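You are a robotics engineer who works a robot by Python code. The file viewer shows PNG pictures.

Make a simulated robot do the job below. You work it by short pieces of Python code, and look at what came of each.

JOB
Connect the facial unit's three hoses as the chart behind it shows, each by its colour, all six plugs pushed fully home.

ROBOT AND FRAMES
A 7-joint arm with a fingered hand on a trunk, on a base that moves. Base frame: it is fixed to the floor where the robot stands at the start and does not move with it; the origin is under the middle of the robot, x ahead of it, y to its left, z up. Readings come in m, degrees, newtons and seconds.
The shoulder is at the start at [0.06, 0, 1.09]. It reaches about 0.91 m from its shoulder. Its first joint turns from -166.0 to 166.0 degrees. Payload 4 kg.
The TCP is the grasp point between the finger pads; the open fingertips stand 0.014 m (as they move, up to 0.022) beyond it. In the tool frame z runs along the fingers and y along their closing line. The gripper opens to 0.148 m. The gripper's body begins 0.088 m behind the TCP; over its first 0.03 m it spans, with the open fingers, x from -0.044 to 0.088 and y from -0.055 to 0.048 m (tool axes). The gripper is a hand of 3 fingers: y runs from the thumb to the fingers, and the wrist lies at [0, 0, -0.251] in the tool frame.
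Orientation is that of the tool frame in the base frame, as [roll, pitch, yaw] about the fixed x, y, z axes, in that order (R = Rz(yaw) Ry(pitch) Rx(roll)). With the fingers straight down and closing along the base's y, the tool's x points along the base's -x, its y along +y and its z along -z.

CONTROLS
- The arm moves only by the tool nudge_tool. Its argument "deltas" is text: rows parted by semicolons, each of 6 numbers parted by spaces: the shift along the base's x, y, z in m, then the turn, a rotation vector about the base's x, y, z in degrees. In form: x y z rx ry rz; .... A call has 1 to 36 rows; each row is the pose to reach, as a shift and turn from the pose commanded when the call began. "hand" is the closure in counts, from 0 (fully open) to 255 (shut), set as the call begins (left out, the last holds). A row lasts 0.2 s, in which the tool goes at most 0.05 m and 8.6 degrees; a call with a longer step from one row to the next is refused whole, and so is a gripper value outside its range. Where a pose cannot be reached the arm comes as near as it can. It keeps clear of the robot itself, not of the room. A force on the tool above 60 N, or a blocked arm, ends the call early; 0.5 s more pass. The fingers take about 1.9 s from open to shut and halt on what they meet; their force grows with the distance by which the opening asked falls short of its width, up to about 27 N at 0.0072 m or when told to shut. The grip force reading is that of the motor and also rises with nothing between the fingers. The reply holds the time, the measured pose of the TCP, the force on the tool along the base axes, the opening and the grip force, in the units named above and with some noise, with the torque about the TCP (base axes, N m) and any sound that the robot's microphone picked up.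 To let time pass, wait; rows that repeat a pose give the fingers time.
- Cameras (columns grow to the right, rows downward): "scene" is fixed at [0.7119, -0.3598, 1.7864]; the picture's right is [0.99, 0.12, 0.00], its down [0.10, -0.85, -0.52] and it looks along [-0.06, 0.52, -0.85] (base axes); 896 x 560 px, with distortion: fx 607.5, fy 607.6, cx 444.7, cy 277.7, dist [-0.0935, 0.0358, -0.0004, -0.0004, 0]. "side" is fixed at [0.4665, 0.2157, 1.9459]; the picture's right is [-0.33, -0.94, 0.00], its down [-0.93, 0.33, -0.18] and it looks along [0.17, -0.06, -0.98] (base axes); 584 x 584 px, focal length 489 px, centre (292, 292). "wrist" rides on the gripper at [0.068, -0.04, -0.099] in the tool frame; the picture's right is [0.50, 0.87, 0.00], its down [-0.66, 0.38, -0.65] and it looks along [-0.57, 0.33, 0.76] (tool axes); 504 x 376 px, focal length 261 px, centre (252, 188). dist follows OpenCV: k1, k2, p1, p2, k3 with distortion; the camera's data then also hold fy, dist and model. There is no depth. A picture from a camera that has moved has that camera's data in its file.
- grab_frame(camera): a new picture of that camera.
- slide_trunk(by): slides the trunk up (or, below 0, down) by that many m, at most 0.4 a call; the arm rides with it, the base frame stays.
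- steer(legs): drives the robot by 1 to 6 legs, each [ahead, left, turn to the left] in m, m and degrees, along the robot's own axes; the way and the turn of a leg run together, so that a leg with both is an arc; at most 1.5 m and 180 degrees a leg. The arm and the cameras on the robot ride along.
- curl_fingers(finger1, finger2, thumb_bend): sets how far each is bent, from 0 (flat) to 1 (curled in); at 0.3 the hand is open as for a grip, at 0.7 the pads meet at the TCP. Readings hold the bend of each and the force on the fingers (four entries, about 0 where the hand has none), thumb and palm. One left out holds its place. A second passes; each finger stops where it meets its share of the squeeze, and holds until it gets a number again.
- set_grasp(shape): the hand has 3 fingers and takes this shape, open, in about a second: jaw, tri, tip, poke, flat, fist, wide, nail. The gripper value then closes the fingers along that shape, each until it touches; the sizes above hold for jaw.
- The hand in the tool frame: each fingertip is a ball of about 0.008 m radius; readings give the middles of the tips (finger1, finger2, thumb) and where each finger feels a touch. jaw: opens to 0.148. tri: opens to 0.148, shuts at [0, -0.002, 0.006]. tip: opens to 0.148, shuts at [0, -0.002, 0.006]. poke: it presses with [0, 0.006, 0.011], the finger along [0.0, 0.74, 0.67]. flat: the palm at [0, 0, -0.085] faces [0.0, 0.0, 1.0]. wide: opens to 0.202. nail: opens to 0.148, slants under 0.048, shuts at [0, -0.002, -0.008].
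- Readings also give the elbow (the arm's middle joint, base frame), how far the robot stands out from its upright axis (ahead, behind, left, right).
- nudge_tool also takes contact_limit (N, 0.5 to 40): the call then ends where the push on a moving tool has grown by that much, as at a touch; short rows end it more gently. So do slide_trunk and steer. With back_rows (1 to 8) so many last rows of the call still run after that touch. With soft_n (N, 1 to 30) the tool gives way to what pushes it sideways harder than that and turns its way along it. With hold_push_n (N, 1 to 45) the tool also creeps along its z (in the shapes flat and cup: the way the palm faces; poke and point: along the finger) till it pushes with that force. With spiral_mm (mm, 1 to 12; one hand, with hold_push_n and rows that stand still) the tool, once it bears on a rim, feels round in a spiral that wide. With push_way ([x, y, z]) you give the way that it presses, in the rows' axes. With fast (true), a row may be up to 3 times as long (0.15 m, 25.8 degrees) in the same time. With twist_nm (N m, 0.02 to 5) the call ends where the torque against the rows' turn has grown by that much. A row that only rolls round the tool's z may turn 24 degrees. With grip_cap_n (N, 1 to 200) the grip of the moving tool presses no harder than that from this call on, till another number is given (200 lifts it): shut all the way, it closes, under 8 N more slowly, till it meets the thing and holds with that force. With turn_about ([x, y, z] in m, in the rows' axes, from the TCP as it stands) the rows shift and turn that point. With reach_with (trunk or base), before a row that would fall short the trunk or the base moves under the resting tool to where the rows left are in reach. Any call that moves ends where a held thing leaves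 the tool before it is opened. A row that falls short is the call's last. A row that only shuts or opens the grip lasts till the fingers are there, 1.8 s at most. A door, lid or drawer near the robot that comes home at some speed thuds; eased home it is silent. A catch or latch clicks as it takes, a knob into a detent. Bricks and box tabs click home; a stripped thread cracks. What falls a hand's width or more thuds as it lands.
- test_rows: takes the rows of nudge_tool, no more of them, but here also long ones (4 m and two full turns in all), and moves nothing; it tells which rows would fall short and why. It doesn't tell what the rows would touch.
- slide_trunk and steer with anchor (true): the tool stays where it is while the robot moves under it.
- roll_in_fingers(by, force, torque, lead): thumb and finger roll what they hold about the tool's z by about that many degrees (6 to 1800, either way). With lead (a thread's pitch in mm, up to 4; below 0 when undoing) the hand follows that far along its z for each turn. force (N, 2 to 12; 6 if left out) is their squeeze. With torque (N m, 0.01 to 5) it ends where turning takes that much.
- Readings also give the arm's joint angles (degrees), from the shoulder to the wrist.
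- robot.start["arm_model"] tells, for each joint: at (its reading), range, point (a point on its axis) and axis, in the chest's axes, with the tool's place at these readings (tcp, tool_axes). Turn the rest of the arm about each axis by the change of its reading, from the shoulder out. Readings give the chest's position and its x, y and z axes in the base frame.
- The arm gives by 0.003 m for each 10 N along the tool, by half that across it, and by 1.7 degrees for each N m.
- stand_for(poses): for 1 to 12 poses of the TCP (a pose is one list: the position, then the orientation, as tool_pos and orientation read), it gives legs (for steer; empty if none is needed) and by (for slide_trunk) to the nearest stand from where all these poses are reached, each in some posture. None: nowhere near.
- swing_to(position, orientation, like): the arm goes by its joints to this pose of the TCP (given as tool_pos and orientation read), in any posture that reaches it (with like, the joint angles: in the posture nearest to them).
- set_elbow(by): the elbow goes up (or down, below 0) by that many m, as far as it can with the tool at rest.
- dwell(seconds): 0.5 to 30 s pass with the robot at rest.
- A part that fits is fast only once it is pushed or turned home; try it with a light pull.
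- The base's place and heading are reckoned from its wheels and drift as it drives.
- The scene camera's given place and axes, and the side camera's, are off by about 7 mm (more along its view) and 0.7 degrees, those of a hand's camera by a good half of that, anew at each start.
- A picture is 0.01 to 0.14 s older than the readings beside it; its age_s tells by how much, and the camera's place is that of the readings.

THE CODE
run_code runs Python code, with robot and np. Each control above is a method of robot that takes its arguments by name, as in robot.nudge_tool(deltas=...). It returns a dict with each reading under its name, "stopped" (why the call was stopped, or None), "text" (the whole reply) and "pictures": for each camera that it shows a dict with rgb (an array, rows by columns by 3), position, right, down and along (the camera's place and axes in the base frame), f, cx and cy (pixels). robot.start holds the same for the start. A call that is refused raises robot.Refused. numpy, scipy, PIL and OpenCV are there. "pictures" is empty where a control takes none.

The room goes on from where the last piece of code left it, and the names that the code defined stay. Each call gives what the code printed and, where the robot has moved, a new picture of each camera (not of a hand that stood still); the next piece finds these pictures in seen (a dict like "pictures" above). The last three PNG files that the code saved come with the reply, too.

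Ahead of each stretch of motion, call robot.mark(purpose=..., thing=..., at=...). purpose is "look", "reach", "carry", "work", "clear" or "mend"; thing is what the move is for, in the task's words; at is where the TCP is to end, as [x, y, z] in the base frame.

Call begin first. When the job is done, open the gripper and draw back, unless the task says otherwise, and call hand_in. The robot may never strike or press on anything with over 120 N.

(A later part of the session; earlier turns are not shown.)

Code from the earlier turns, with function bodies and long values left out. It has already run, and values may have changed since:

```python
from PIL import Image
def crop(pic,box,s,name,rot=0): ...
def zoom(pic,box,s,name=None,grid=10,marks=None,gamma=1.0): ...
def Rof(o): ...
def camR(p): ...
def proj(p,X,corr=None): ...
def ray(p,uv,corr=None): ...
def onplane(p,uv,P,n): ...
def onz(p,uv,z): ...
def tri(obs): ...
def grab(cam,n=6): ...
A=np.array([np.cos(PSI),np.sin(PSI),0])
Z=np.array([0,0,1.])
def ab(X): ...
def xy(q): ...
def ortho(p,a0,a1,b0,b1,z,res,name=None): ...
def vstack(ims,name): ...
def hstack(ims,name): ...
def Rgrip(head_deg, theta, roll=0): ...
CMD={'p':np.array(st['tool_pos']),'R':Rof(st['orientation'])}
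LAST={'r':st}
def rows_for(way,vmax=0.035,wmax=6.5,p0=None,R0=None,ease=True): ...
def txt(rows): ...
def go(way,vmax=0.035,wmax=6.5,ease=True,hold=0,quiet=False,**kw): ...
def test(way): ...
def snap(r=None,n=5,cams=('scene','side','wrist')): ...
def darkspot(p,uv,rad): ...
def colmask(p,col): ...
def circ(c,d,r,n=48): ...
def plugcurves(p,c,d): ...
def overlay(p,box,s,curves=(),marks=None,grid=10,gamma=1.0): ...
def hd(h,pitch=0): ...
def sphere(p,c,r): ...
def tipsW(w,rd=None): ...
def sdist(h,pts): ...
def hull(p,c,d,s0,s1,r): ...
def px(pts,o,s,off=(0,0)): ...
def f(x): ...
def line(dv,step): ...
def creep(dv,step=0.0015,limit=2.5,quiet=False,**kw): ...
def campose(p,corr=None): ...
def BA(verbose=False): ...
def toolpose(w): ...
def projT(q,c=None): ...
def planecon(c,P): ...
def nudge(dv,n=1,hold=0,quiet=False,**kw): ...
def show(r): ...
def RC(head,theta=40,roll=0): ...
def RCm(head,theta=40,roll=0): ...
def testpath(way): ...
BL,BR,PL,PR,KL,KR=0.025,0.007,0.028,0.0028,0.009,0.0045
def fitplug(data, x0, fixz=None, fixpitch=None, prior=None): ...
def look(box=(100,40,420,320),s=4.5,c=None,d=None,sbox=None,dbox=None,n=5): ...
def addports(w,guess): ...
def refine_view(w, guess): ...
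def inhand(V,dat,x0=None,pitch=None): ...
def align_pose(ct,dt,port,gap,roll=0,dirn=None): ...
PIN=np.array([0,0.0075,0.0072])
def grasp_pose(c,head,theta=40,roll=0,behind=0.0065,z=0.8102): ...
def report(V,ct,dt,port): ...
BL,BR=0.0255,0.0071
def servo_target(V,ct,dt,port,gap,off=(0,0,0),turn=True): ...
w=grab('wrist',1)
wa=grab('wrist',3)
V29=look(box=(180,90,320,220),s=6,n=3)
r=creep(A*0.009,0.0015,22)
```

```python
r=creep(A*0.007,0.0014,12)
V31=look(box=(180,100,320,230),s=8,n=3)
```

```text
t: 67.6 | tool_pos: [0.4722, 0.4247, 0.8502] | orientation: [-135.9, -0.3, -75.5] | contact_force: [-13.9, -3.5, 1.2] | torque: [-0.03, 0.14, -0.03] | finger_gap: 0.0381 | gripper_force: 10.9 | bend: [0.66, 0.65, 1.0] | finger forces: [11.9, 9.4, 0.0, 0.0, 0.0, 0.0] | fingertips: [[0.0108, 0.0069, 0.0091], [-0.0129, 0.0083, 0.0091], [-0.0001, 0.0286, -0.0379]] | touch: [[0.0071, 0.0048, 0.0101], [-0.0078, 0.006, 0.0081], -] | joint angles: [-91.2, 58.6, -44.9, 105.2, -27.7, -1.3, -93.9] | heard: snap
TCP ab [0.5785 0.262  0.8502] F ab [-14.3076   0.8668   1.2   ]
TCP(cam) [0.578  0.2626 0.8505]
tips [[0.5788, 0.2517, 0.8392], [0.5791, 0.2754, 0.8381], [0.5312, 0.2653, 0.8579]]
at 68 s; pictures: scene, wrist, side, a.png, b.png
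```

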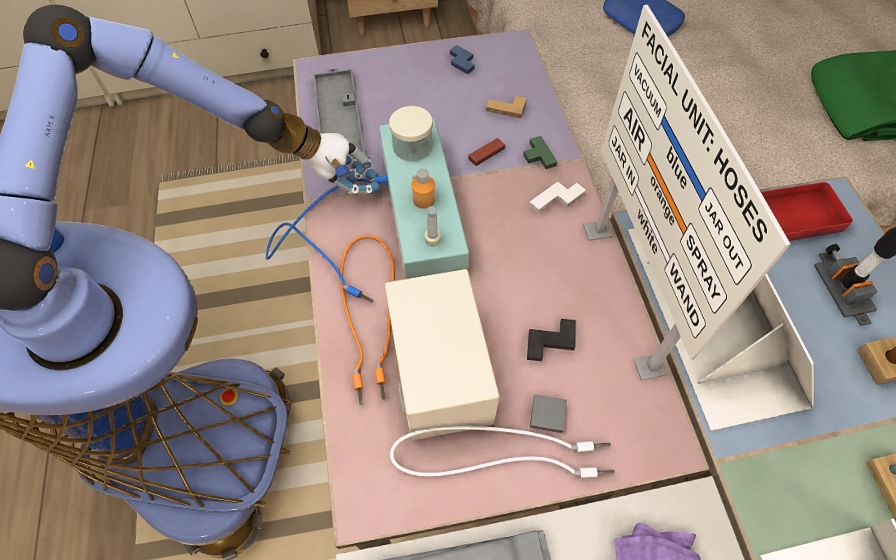

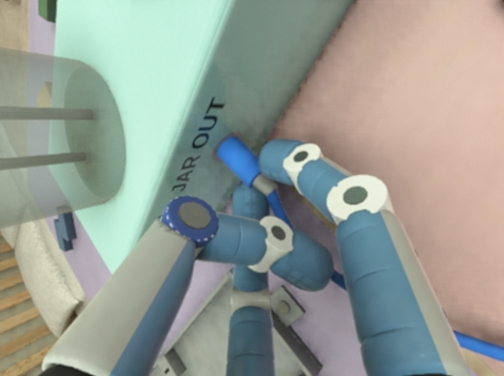

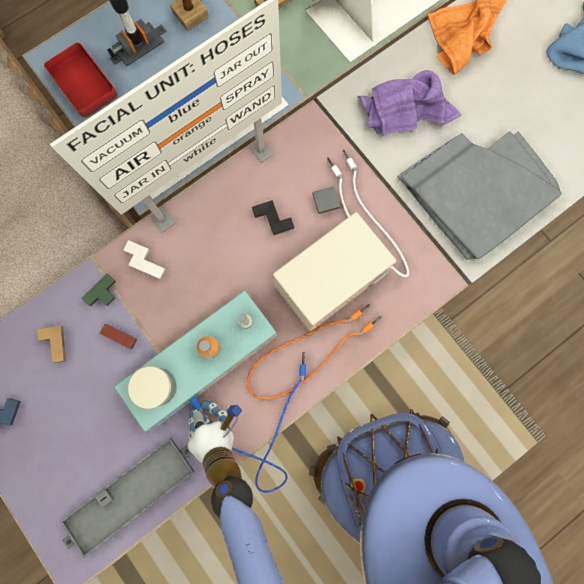

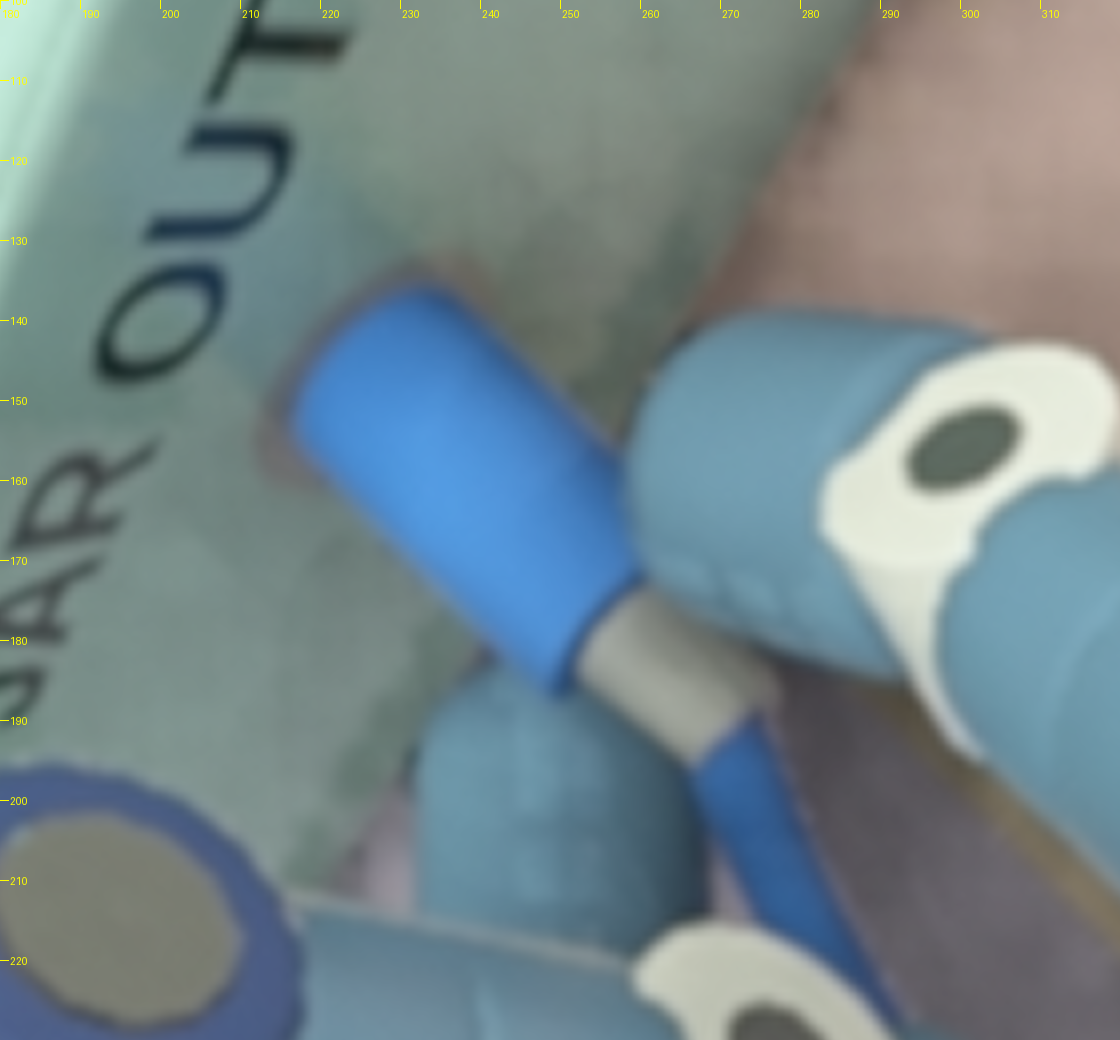

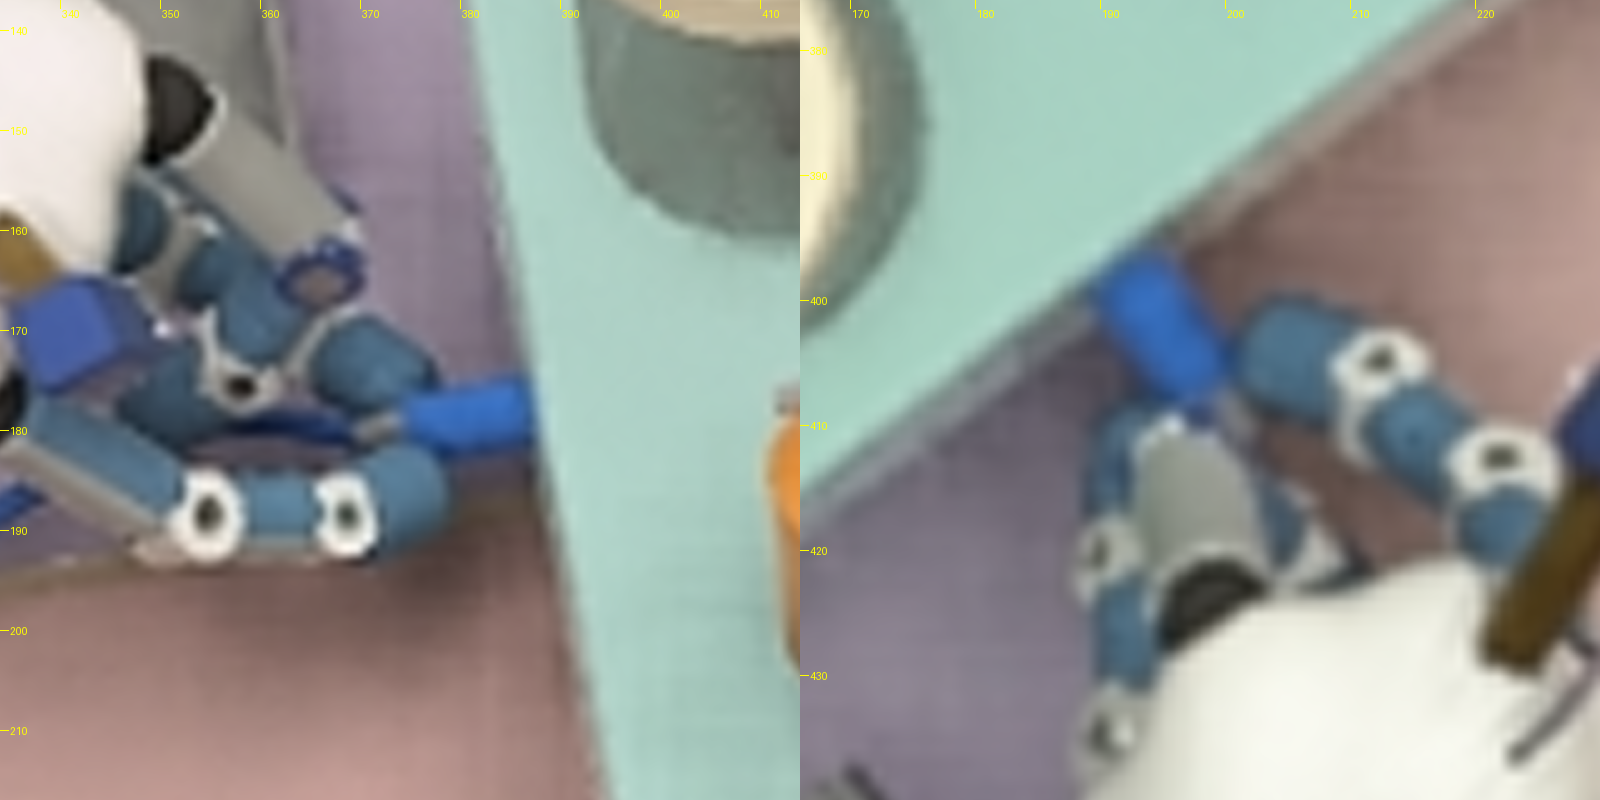

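```python
r=nudge(-A*0.0075,3,hold=2)
V32=look(box=(180,100,320,230),s=6,n=3)
vstack([ortho(p,0.44,0.58,-0.12,0.14,0.809,0.0002) for p in (V32['scene'],V32['side'])],'c.png')
```

```text
t: 68.7 | tool_pos: [0.4699, 0.4236, 0.8498] | orientation: [-135.8, -0.1, -75.6] | contact_force: [-2.2, 0.4, -1.2] | mean force: [-3.35, -0.92, -0.79] | torque: [-0.01, 0.07, -0.02] | finger_gap: 0.0381 | gripper_force: 6.6 | bend: [0.67, 0.65, 1.0] | finger forces: [6.5, 6.3, 0.0, 0.0, 0.0, 0.0] | fingertips: [[0.0102, 0.0047, 0.0077], [-0.0129, 0.0054, 0.0082], [0.0002, 0.0281, -0.0383]] | touch: [[0.0064, 0.0025, 0.0097], [-0.0077, 0.0031, 0.0114], -] | joint angles: [-92.4, 59.0, -45.8, 106.1, -27.3, -2.0, -93.4]
TCP ab [0.576  0.2617 0.8498] F ab [-3.4714  0.136  -0.79  ]
TCP(cam) [0.5744 0.2611 0.8493]
tips [[0.5758, 0.2508, 0.8406], [0.577, 0.2739, 0.8397], [0.5276, 0.2636, 0.8571]]
at 69 s; pictures: scene, wrist, side, a.png, b.png, c.png
```

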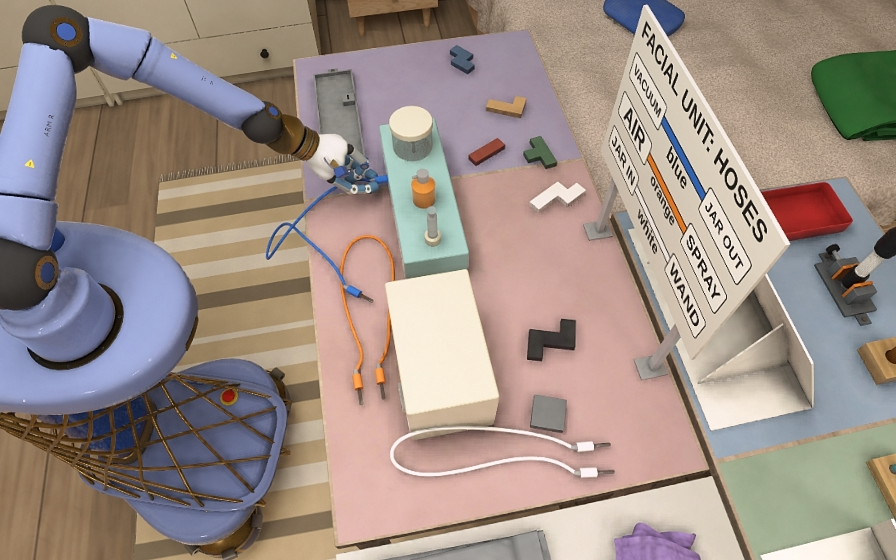

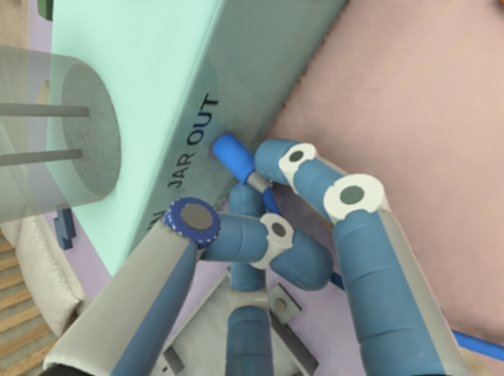

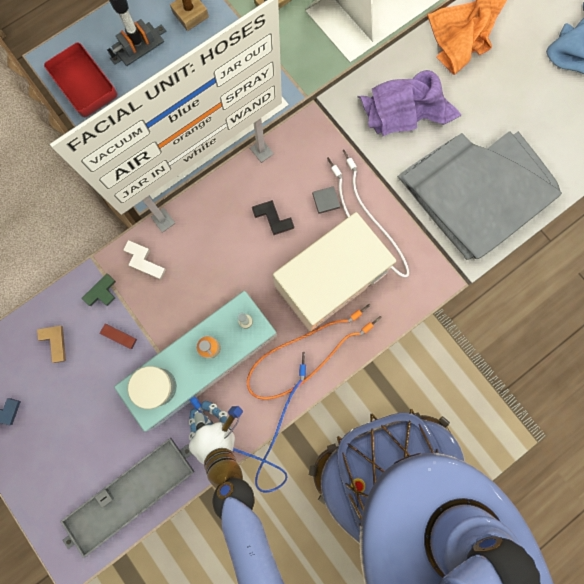

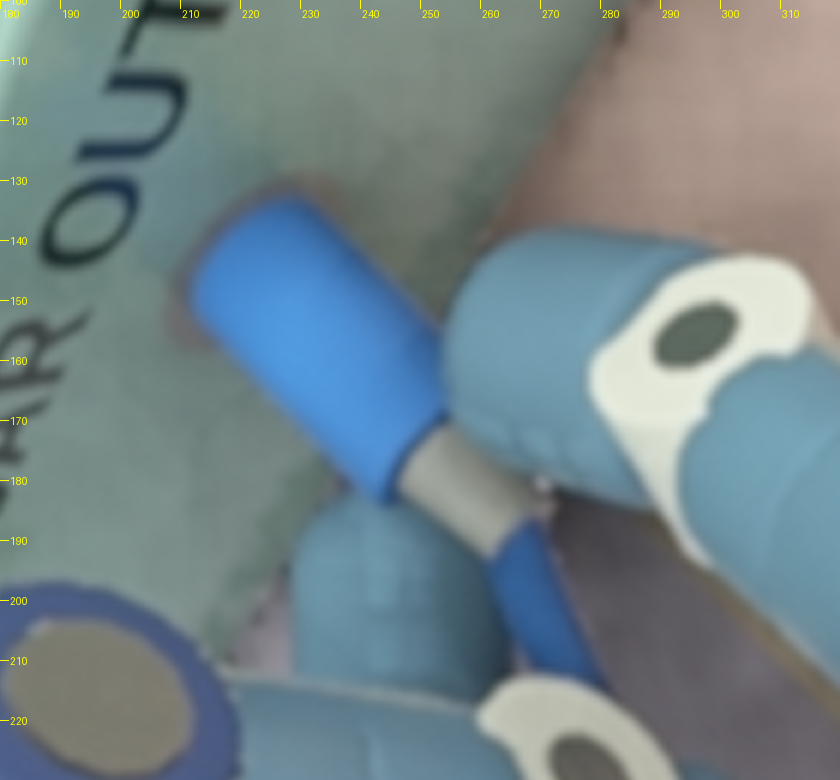

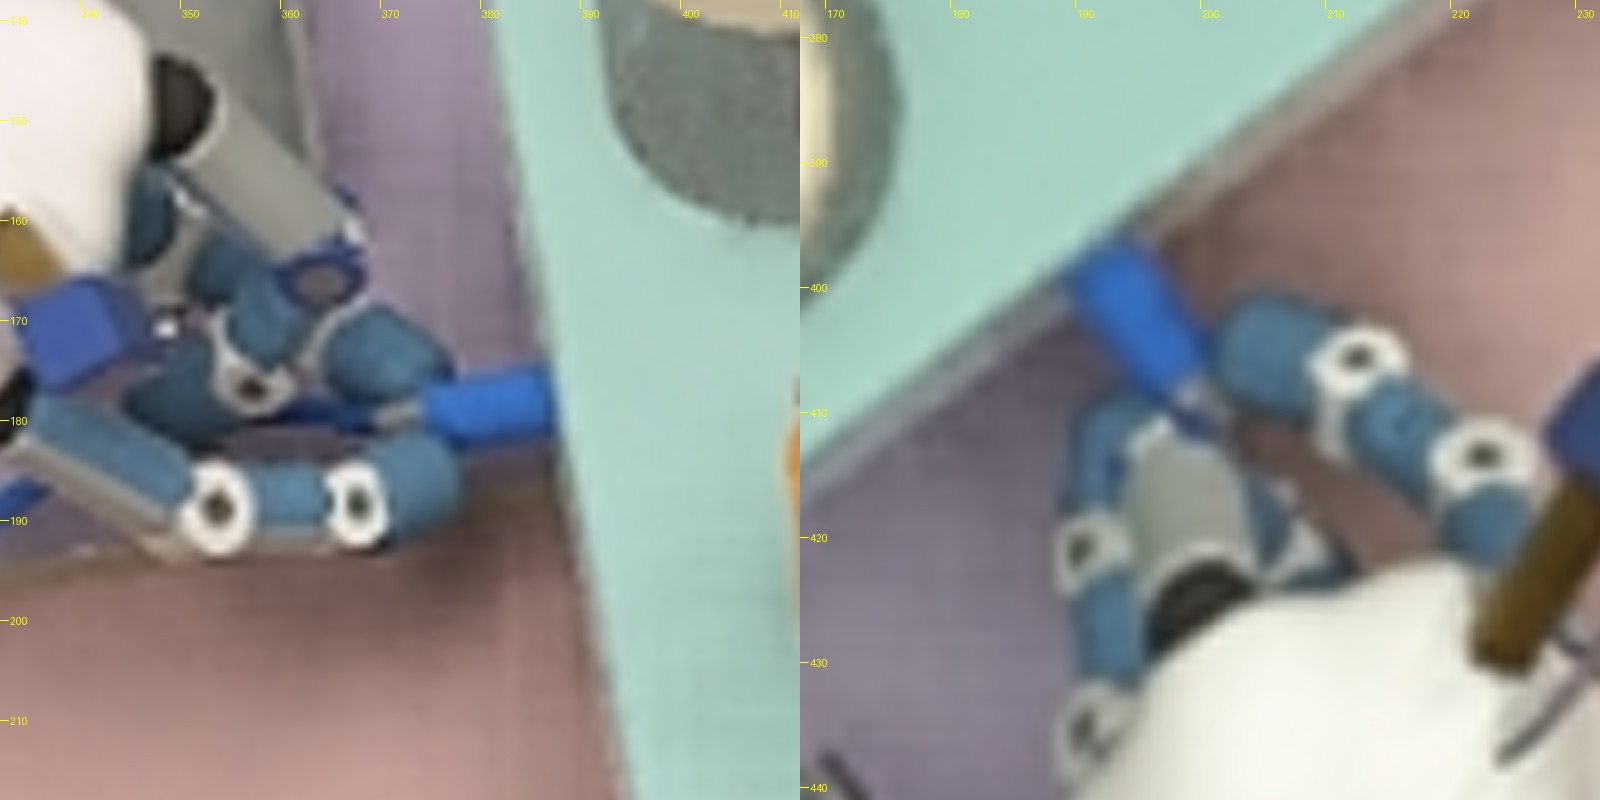

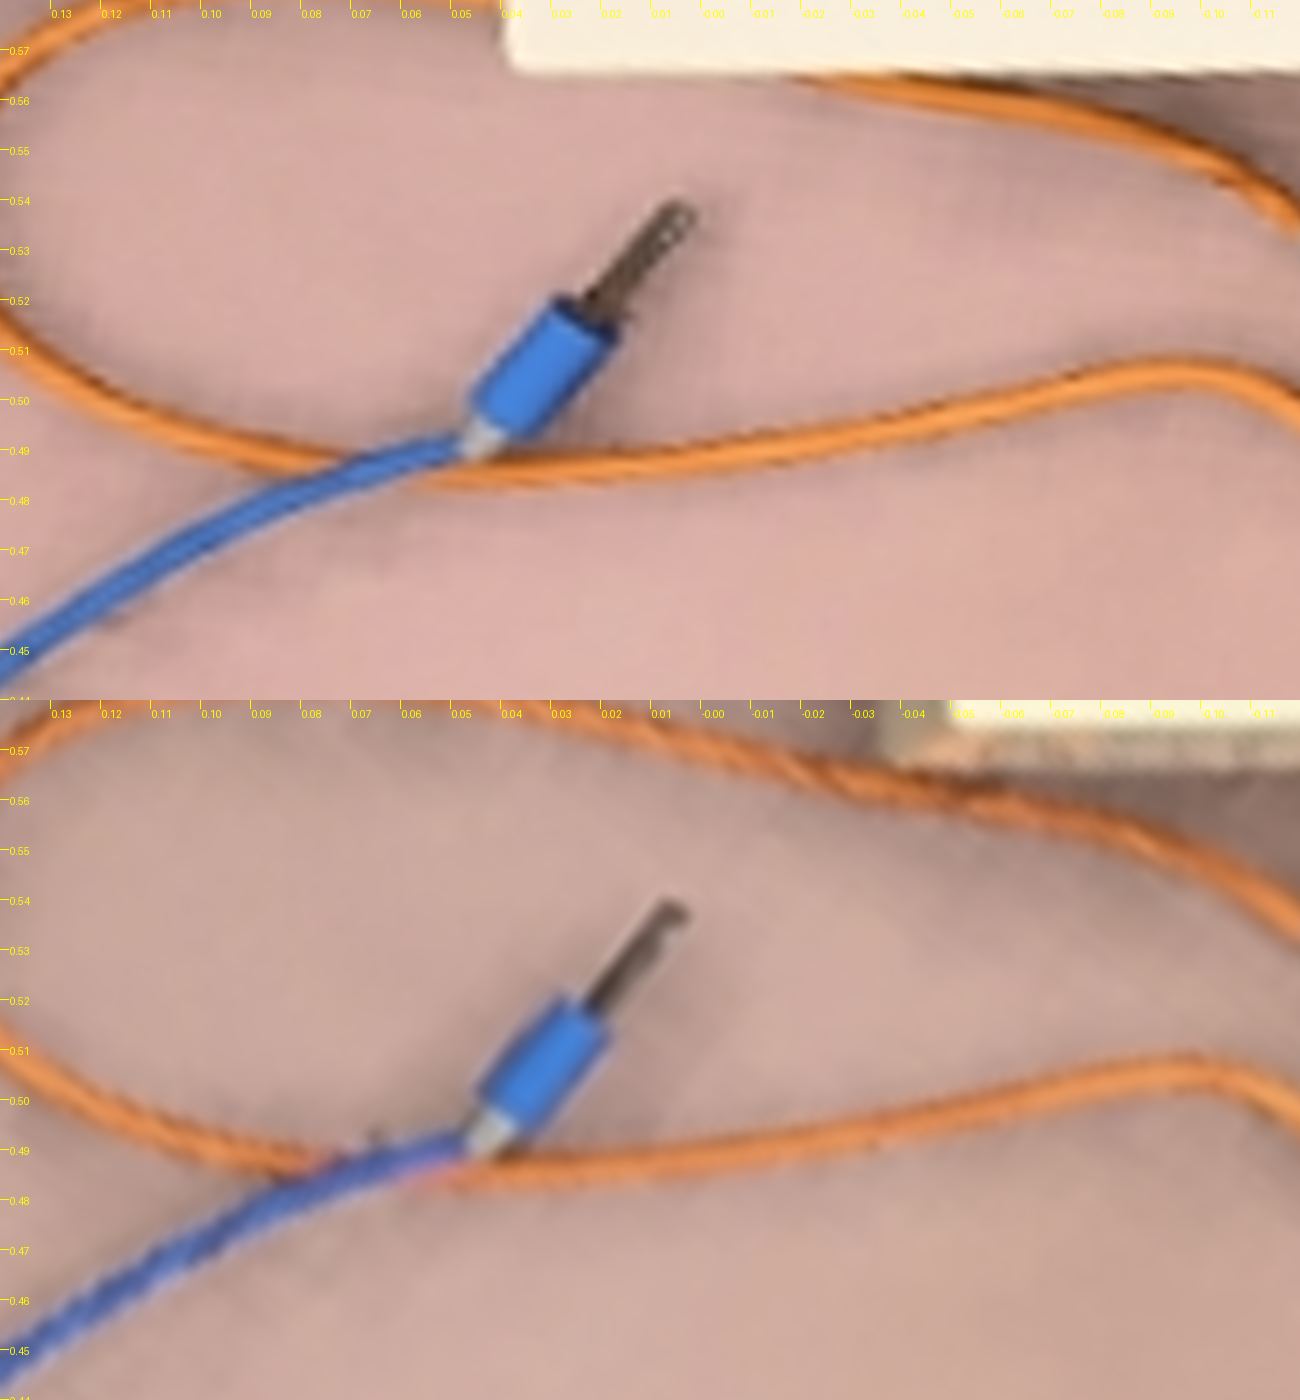

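```python
S={k:grab(k,6) for k in ['scene','side','wrist']}
o1=ortho(S['scene'],0.40,0.90,-0.45,0.45,0.806,0.0008); o2=ortho(S['side'],0.40,0.90,-0.45,0.45,0.806,0.0008)
vstack([o1,o2],'a.png')
Image.fromarray(S['scene']['rgb']).save('b.png')
zoom(S['wrist'],(0,0,504,376),2,'c.png',grid=50)
```

```text
at 69 s; pictures: a.png, b.png, c.png
```

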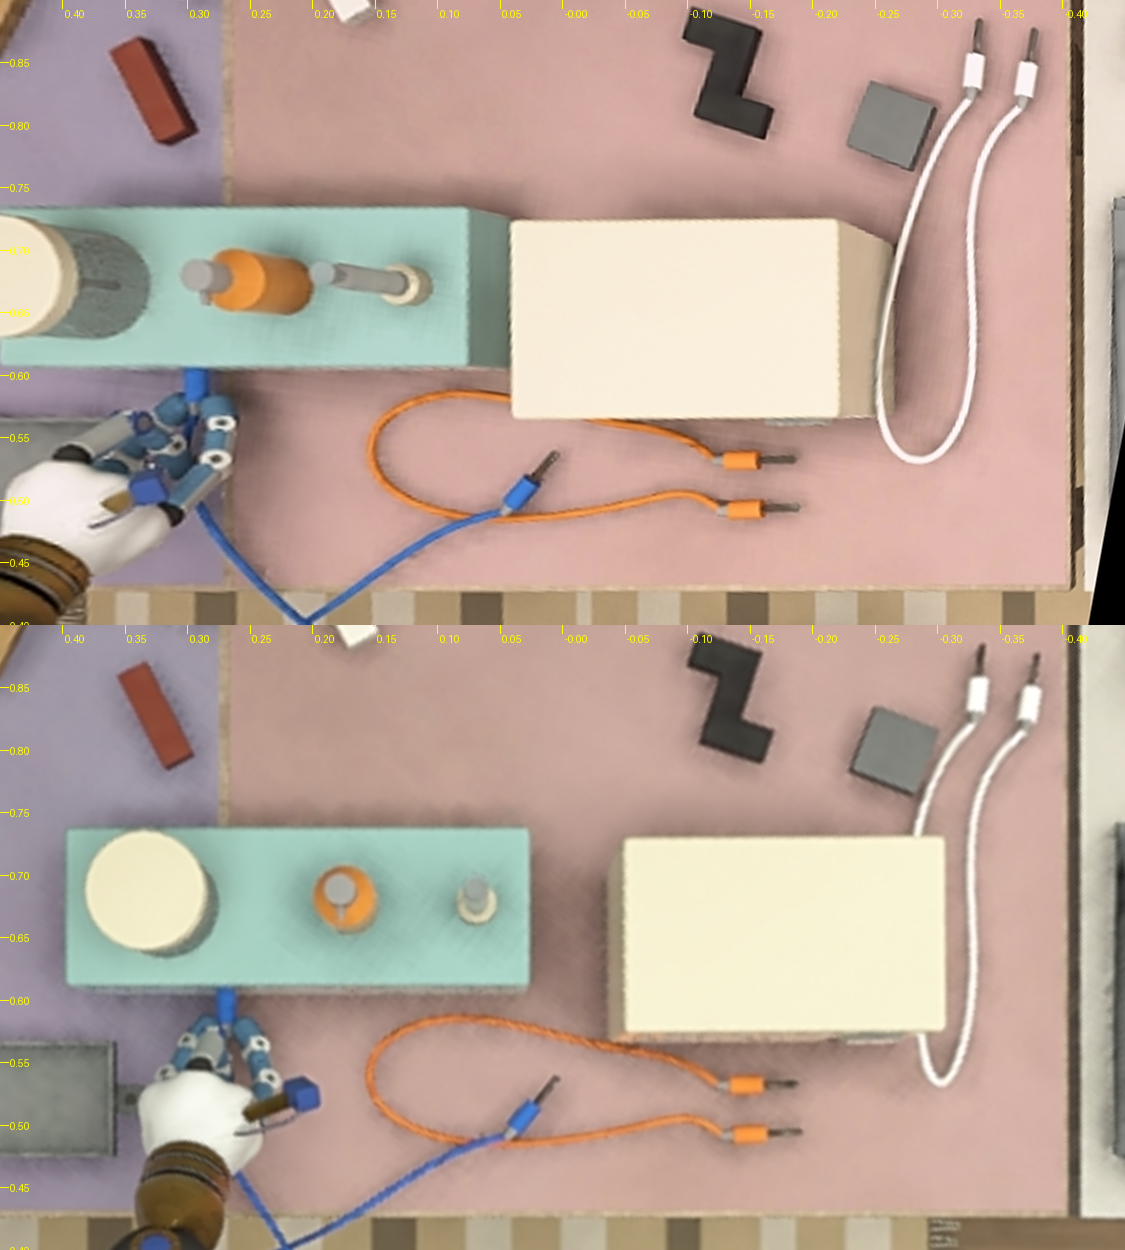

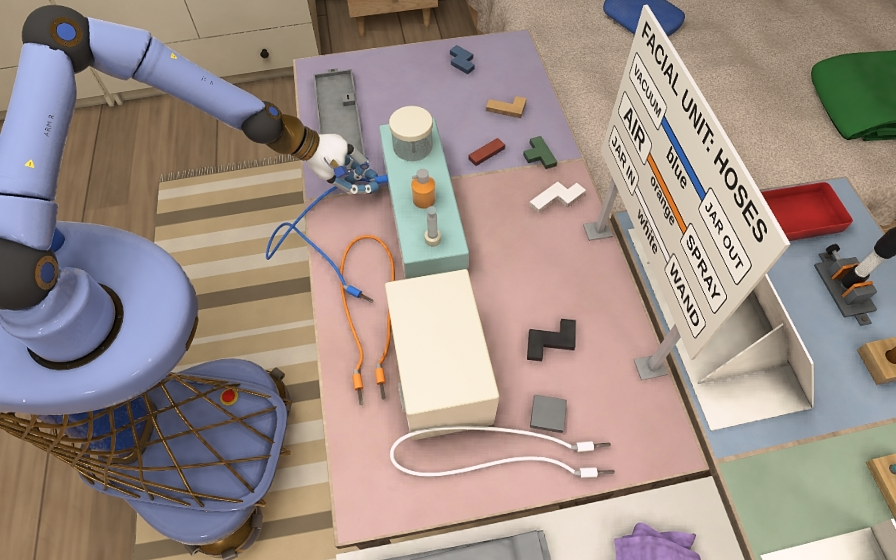

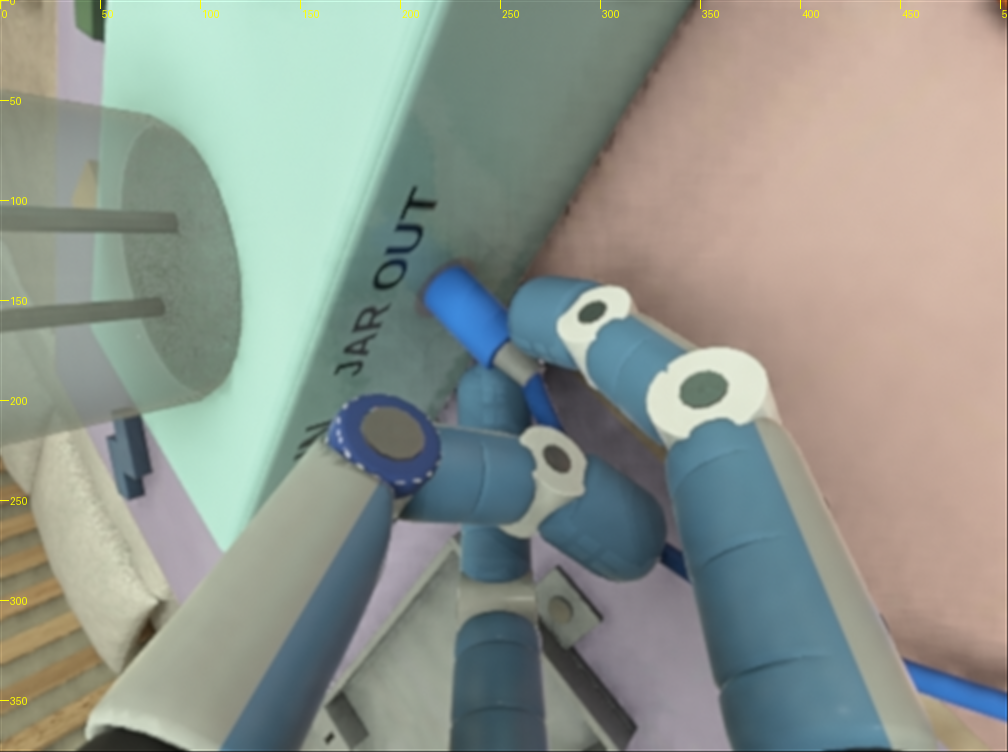

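```python
c0=xy([0.5065,0.0315,0.809]); d0=hd(-40)
ims=[]
for k in ('scene','side'):
    u,v=np.round(proj(S[k],c0)); h=30 if k=='scene' else 24
    print(k,u-h,v-h,600/(2*h))
    ims.append(overlay(S[k],(u-h,v-h,u+h,v+h),300/h,plugcurves(S[k],c0,d0)))
hstack(ims,'a.png')
o1=ortho(S['scene'],0.44,0.60,-0.08,0.12,0.806,0.00028); o2=ortho(S['side'],0.44,0.60,-0.08,0.12,0.806,0.00028)
hstack([o1,o2],'b.png')
print(PIN, BL,BR,PL,PR,KL,KR)
```

```text
scene 323.0 261.0 10.0
side 278.0 346.0 12.5
[0.     0.0075 0.0072] 0.0255 0.0071 0.028 0.0028 0.009 0.0045
at 69 s; pictures: a.png, b.png
```

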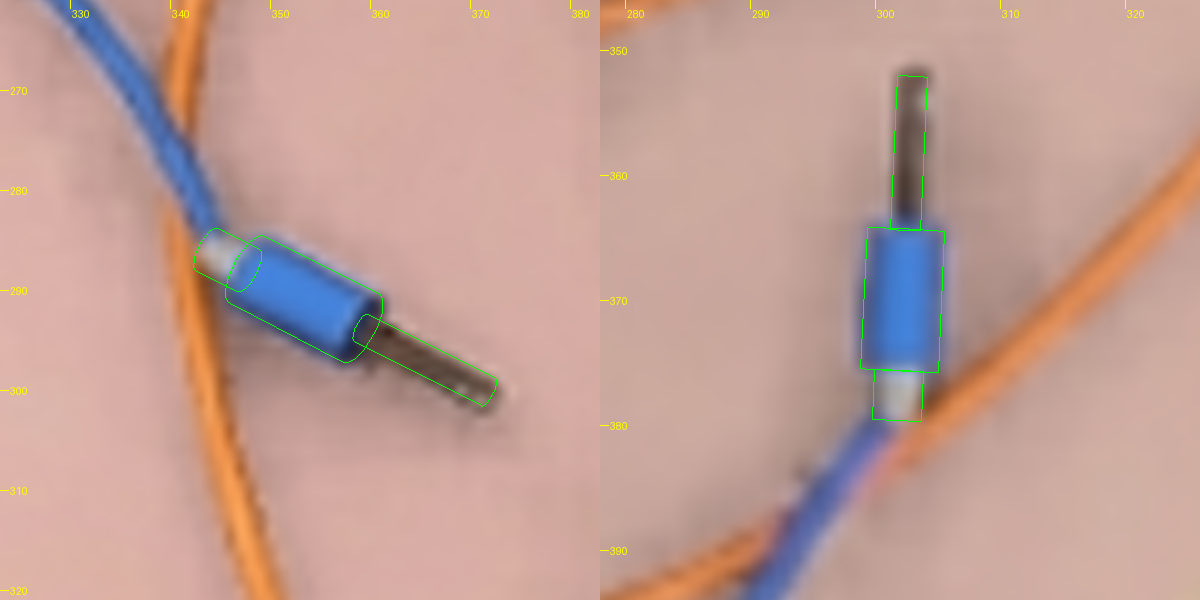

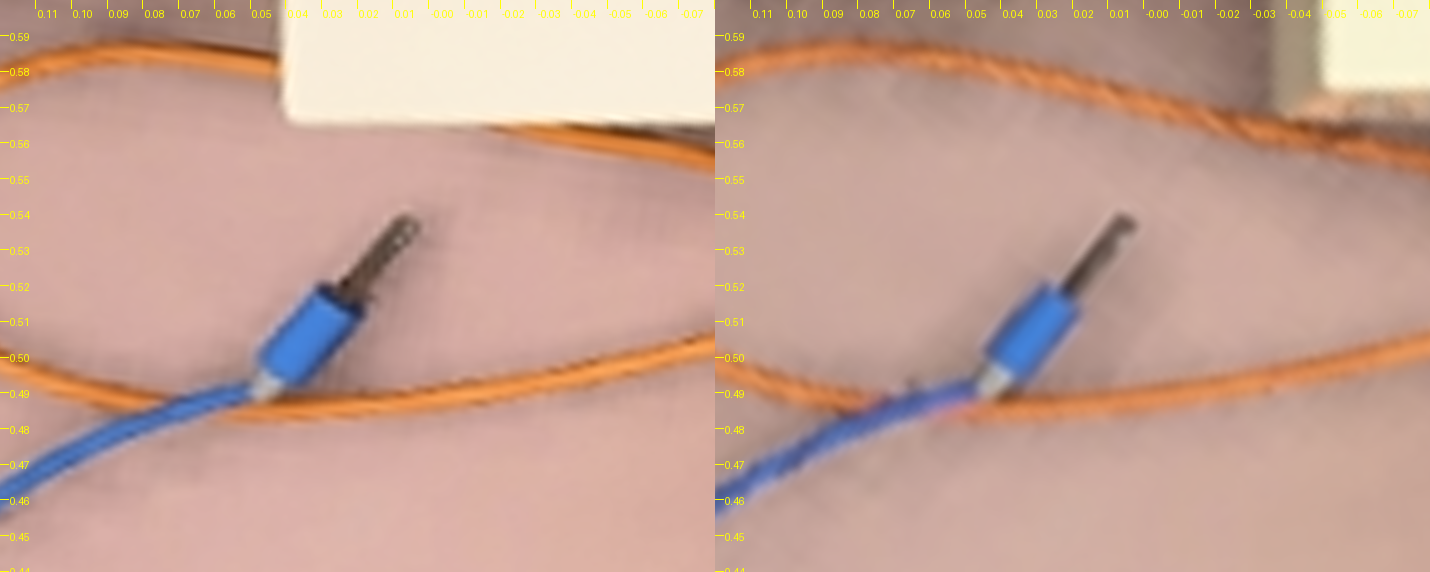

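```python
c0=xy([0.5068,0.0315,0.809])
gp,gR=grasp_pose(c0,-41,40,behind=0.003)
way=[(xy([0.562,0.258,0.875]),CMD['R']),(xy([0.535,0.20,0.892]),RC(-14,42)),(xy([0.505,0.08,0.872]),RC(-36,40)),(gp+Z*0.022,gR)]
print(ab(gp)); print(testpath(way))
robot.mark(purpose='clear',thing='blue hose plug in JAR OUT',at=way[0][0].tolist())
r=robot.curl_fingers(finger1=0.625,finger2=0.625); LAST['r']=r; show(r)
robot.mark(purpose='reach',thing='second plug of the blue hose',at=gp.tolist())
r=go(way,hold=1)
V=look(c=c0,d=hd(-41))
```

```text
[0.5054 0.0327 0.8205]
every row is in reach
t: 69.7 | tool_pos: [0.4703, 0.4235, 0.8498] | orientation: [-135.6, -0.2, -75.6] | contact_force: [-0.2, -0.1, 0.3] | mean force: [-1.03, -0.05, 0.22] | torque: [0.0, 0.0, 0.0] | finger_gap: 0.037 | gripper_force: 0.0 | bend: [0.62, 0.62, 1.0] | finger forces: [0.0, 0.1, 0.0, 0.0, 0.1, 0.1] | fingertips: [[0.0199, 0.0108, 0.0064], [-0.0205, 0.0106, 0.0076], [0.0005, 0.0292, -0.0379]] | joint angles: [-92.5, 59.1, -45.9, 106.1, -27.2, -2.1, -93.3]
TCP ab [0.5763 0.2615 0.8498] F ab [-0.9969  0.2638  0.22  ]
t: 72.3 | tool_pos: [0.4706, 0.1825, 0.8425] | orientation: [-140.0, -0.3, -113.3] | contact_force: [0.0, -0.2, -0.4] | torque: [-0.02, 0.03, -0.05] | finger_gap: 0.037 | gripper_force: 0.0 | bend: [0.62, 0.62, 1.0] | finger forces: [0.0, 0.0, 0.1, 0.0, 0.0, 0.0] | fingertips: [[0.0199, 0.0108, 0.0064], [-0.0205, 0.0106, 0.0076], [0.0005, 0.0292, -0.0379]] | joint angles: [-85.5, 53.5, -49.4, 125.6, -21.1, 3.4, -81.6]
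TCP ab [0.5038 0.0317 0.8425] F ab [-0.0605 -0.1906 -0.4   ]
TCP(cam) [0.5038 0.0307 0.8421]
tips [[0.4875, 0.0184, 0.8303], [0.5147, 0.0483, 0.8293], [0.4683, 0.0611, 0.8524]]
at 72 s; pictures: scene, wrist, side, a.png, b.png
```

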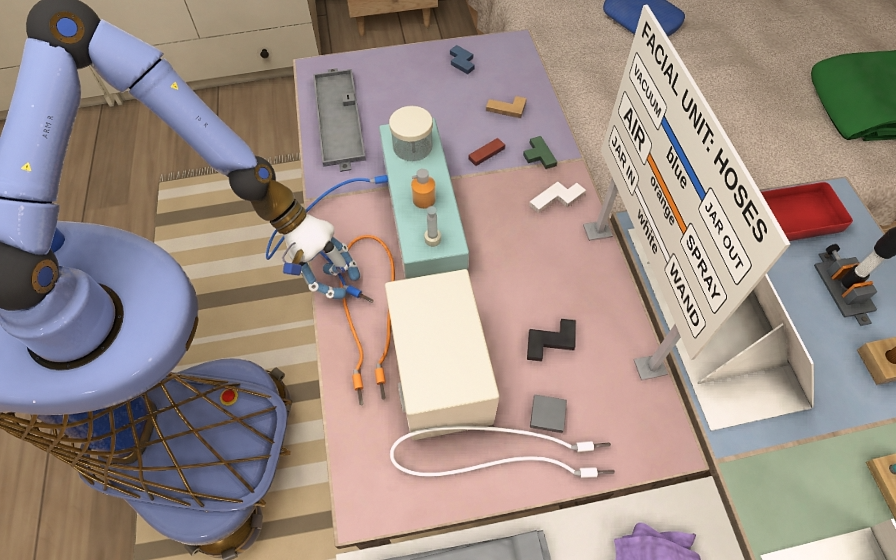

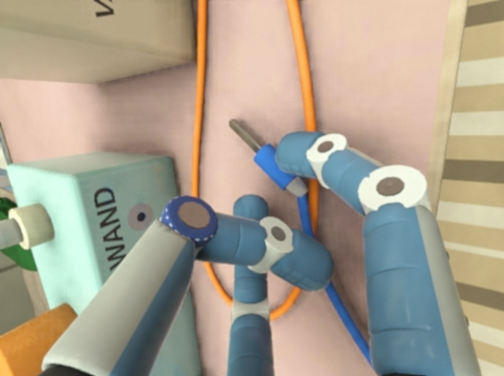

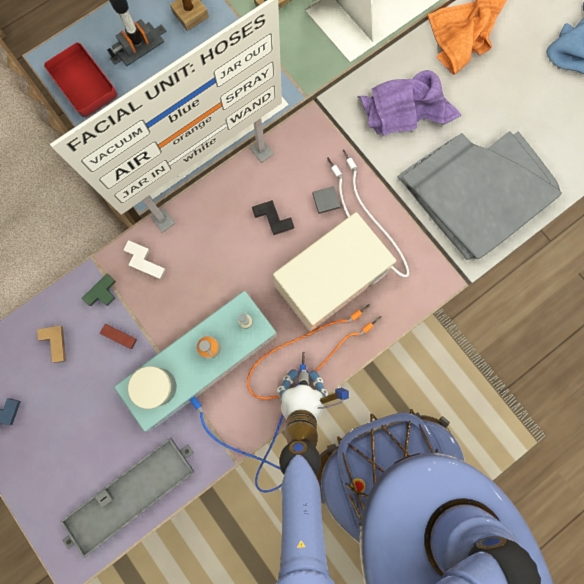

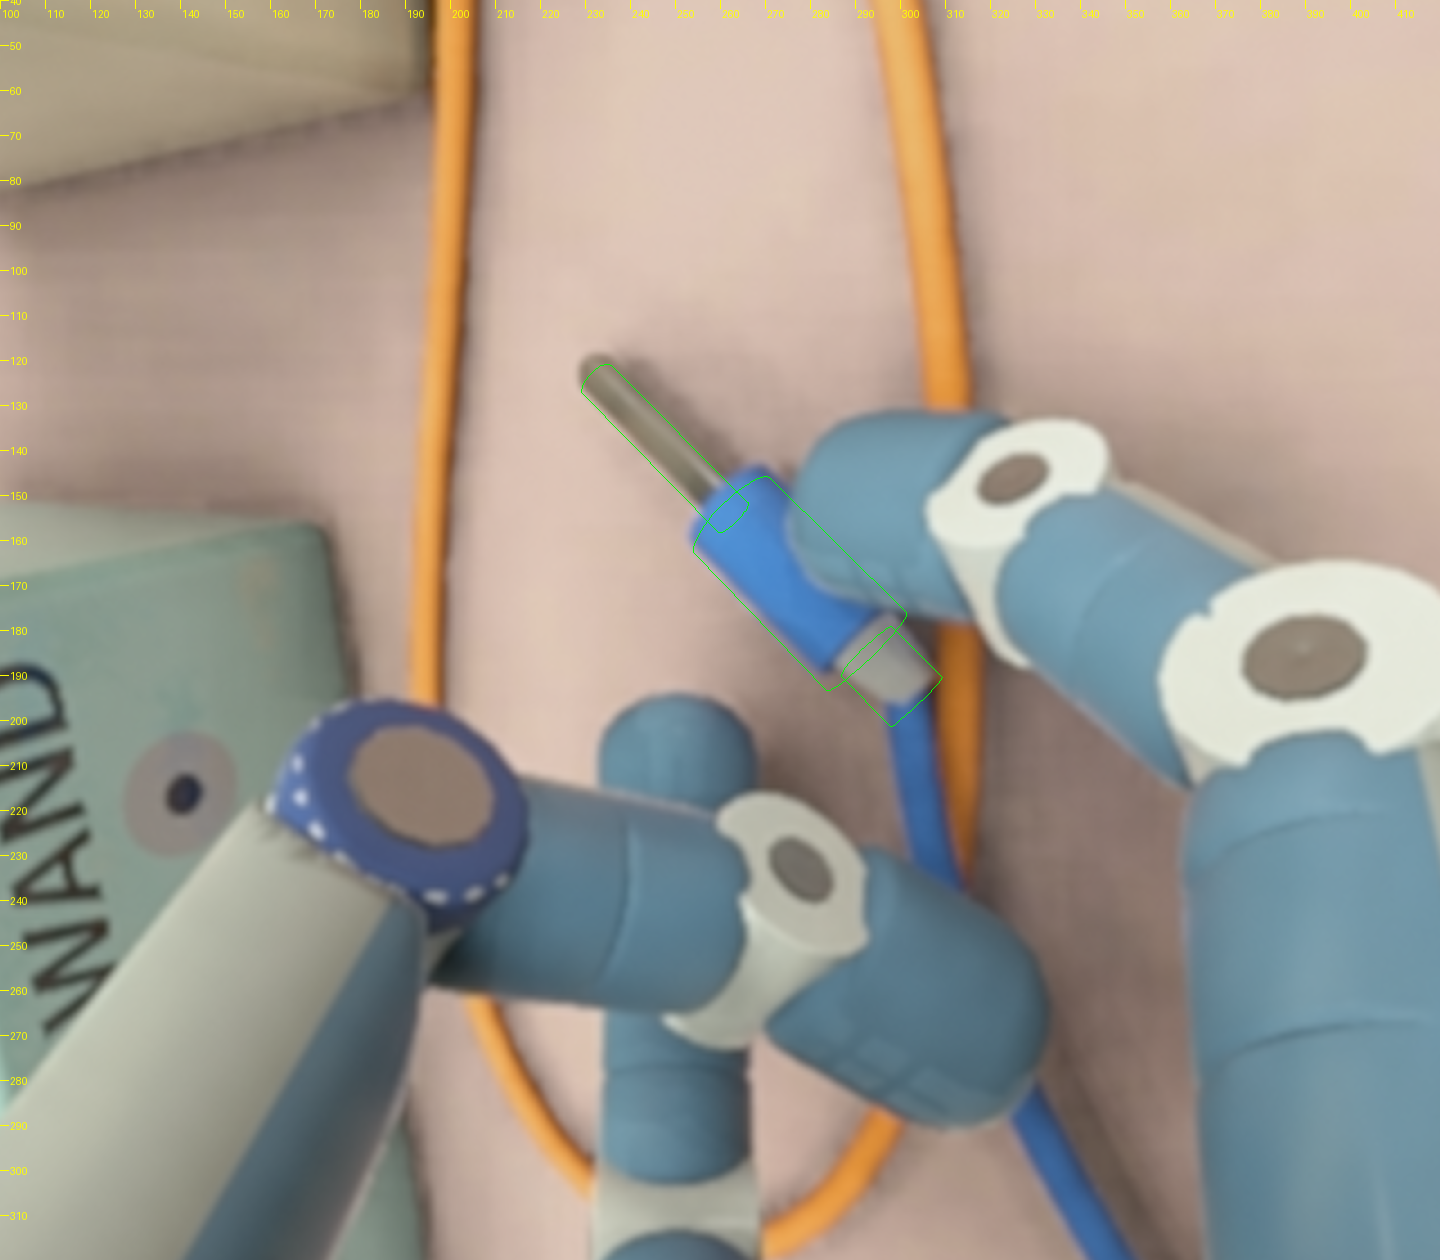

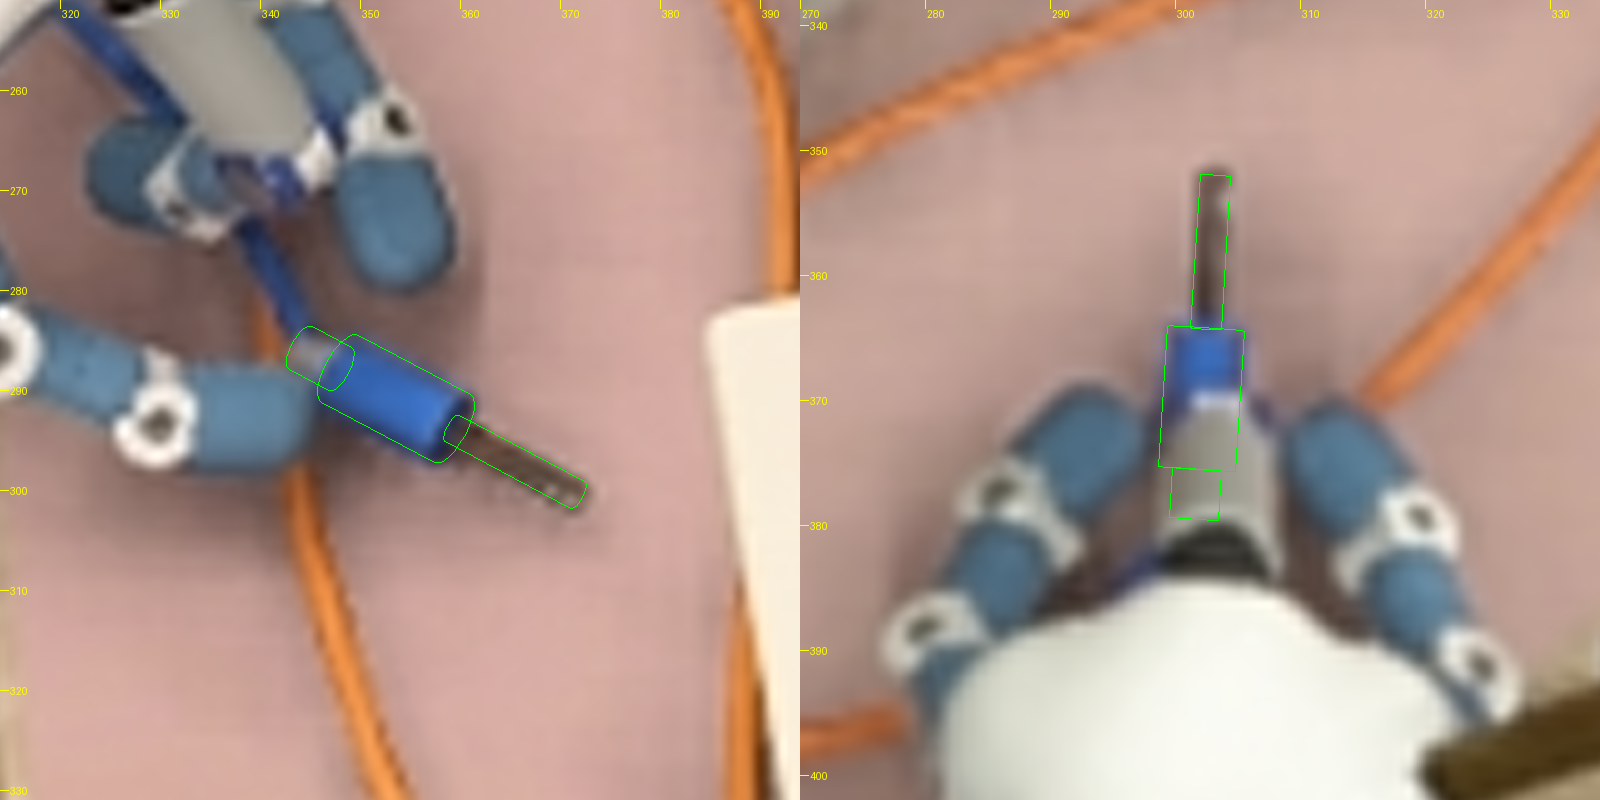

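```python
w=V['wrist']; refine_view(w,[('WAND',5)])
P=lambda pts:np.array(px(pts,(100,40),4.5))
dat=[(w,'b',P([(700,548),(740,590),(795,645),(720,490),(750,467),(788,492)])),(w,'p',P([(585,388),(640,448),(690,500),(618,362),(670,425),(712,472),(586,361)]))]
c,h,pt=fitplug(dat,np.r_[ab(c0),-41,0],fixz=0.809,fixpitch=0)
for q in [(905,50),(930,230),(947,390),(960,700)]: print(ab(onz(w,P([q])[0],0.8045)))
print(ab(toolpose(w)[0]))
```

```text
view corr mm [-0.1001  1.1157  0.5739] [-0.03  0.23]
plug [  0.508    0.0313   0.8089 -40.6787   0.1267] sd [0.0003 0.0002 0.0004 0.4728 0.4535] res [-0.8 -0.6 -0.7 -0.2 -0.  -0.4 -0.6  0.1  0.4  1.  -0.9 -1.8  0.3 -0.2  0.1]
[ 0.4938 -0.0293  0.8045]
[ 0.4907 -0.0096  0.8045]
[0.4885 0.0088 0.8045]
[0.4865 0.0478 0.8045]
[0.5037 0.032  0.8427]
at 72 s; pictures: none, as the robot has not moved
```

```python
cB2=c.copy(); hB2=h
gp,gR=grasp_pose(c,h,40,behind=0.0015)
T_,R_=toolpose(w); err=T_-CMD['p']; print('cam-cmd',ab(err))
robot.mark(purpose='reach',thing='second plug of the blue hose',at=gp.tolist())
r=go([(gp+Z*0.008,gR)],vmax=0.007,hold=1)
r=robot.curl_fingers(finger1=0.64,finger2=0.64); LAST['r']=r; show(r)
r=nudge(-Z*0.004,2,hold=2)
V=look(c=c,d=hd(h))
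```

```text
cam-cmd [-0.0017 -0.0007  0.0001]
t: 73.5 | tool_pos: [0.4754, 0.1839, 0.8275] | orientation: [-140.0, -0.3, -113.4] | contact_force: [-0.2, 0.7, 0.4] | torque: [-0.03, 0.0, 0.01] | finger_gap: 0.0368 | gripper_force: 0.0 | bend: [0.62, 0.62, 1.0] | finger forces: [0.0, 0.1, 0.0, 0.0, 0.0, 0.1] | fingertips: [[0.0199, 0.0108, 0.0064], [-0.0205, 0.0106, 0.0076], [0.0005, 0.0292, -0.0379]] | joint angles: [-84.4, 56.1, -48.3, 124.3, -20.6, 2.3, -80.8]
TCP ab [0.5088 0.0315 0.8275] F ab [0.021  0.7277 0.4   ]
t: 74.6 | tool_pos: [0.4752, 0.1839, 0.8276] | orientation: [-140.0, -0.3, -113.3] | contact_force: [0.3, 0.8, 0.8] | mean force: [-0.05, -0.04, -0.2] | torque: [0.02, 0.02, 0.01] | finger_gap: 0.0363 | gripper_force: 0.0 | bend: [0.63, 0.64, 1.0] | finger forces: [0.1, 0.1, 0.0, 0.0, 0.1, 0.0] | fingertips: [[0.0173, 0.0101, 0.0065], [-0.0172, 0.0089, 0.0059], [0.0005, 0.0292, -0.0379]] | joint angles: [-84.4, 56.0, -48.3, 124.3, -20.6, 2.3, -80.8]
TCP ab [0.5086 0.0316 0.8276] F ab [-0.0598 -0.023  -0.2   ]
t: 75.5 | tool_pos: [0.4746, 0.1839, 0.8236] | orientation: [-140.0, -0.3, -113.3] | contact_force: [0.4, 0.0, -0.7] | mean force: [0.31, -0.32, -0.12] | torque: [0.0, 0.01, 0.02] | finger_gap: 0.0362 | gripper_force: 0.0 | bend: [0.63, 0.64, 1.0] | finger forces: [0.0, 0.0, 0.0, 0.0, 0.0, 0.1] | fingertips: [[0.0173, 0.0101, 0.0065], [-0.0172, 0.0089, 0.0059], [0.0005, 0.0292, -0.0379]] | joint angles: [-84.3, 56.7, -48.1, 124.2, -20.4, 1.9, -80.5]
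TCP ab [0.508  0.0318 0.8236] F ab [ 0.1987 -0.3988 -0.12  ]
TCP(cam) [0.5068 0.0315 0.8246]
tips [[0.4927, 0.0207, 0.8133], [0.5157, 0.0464, 0.8143], [0.4712, 0.0618, 0.8349]]
at 75 s; pictures: scene, wrist, side, a.png, b.png
```

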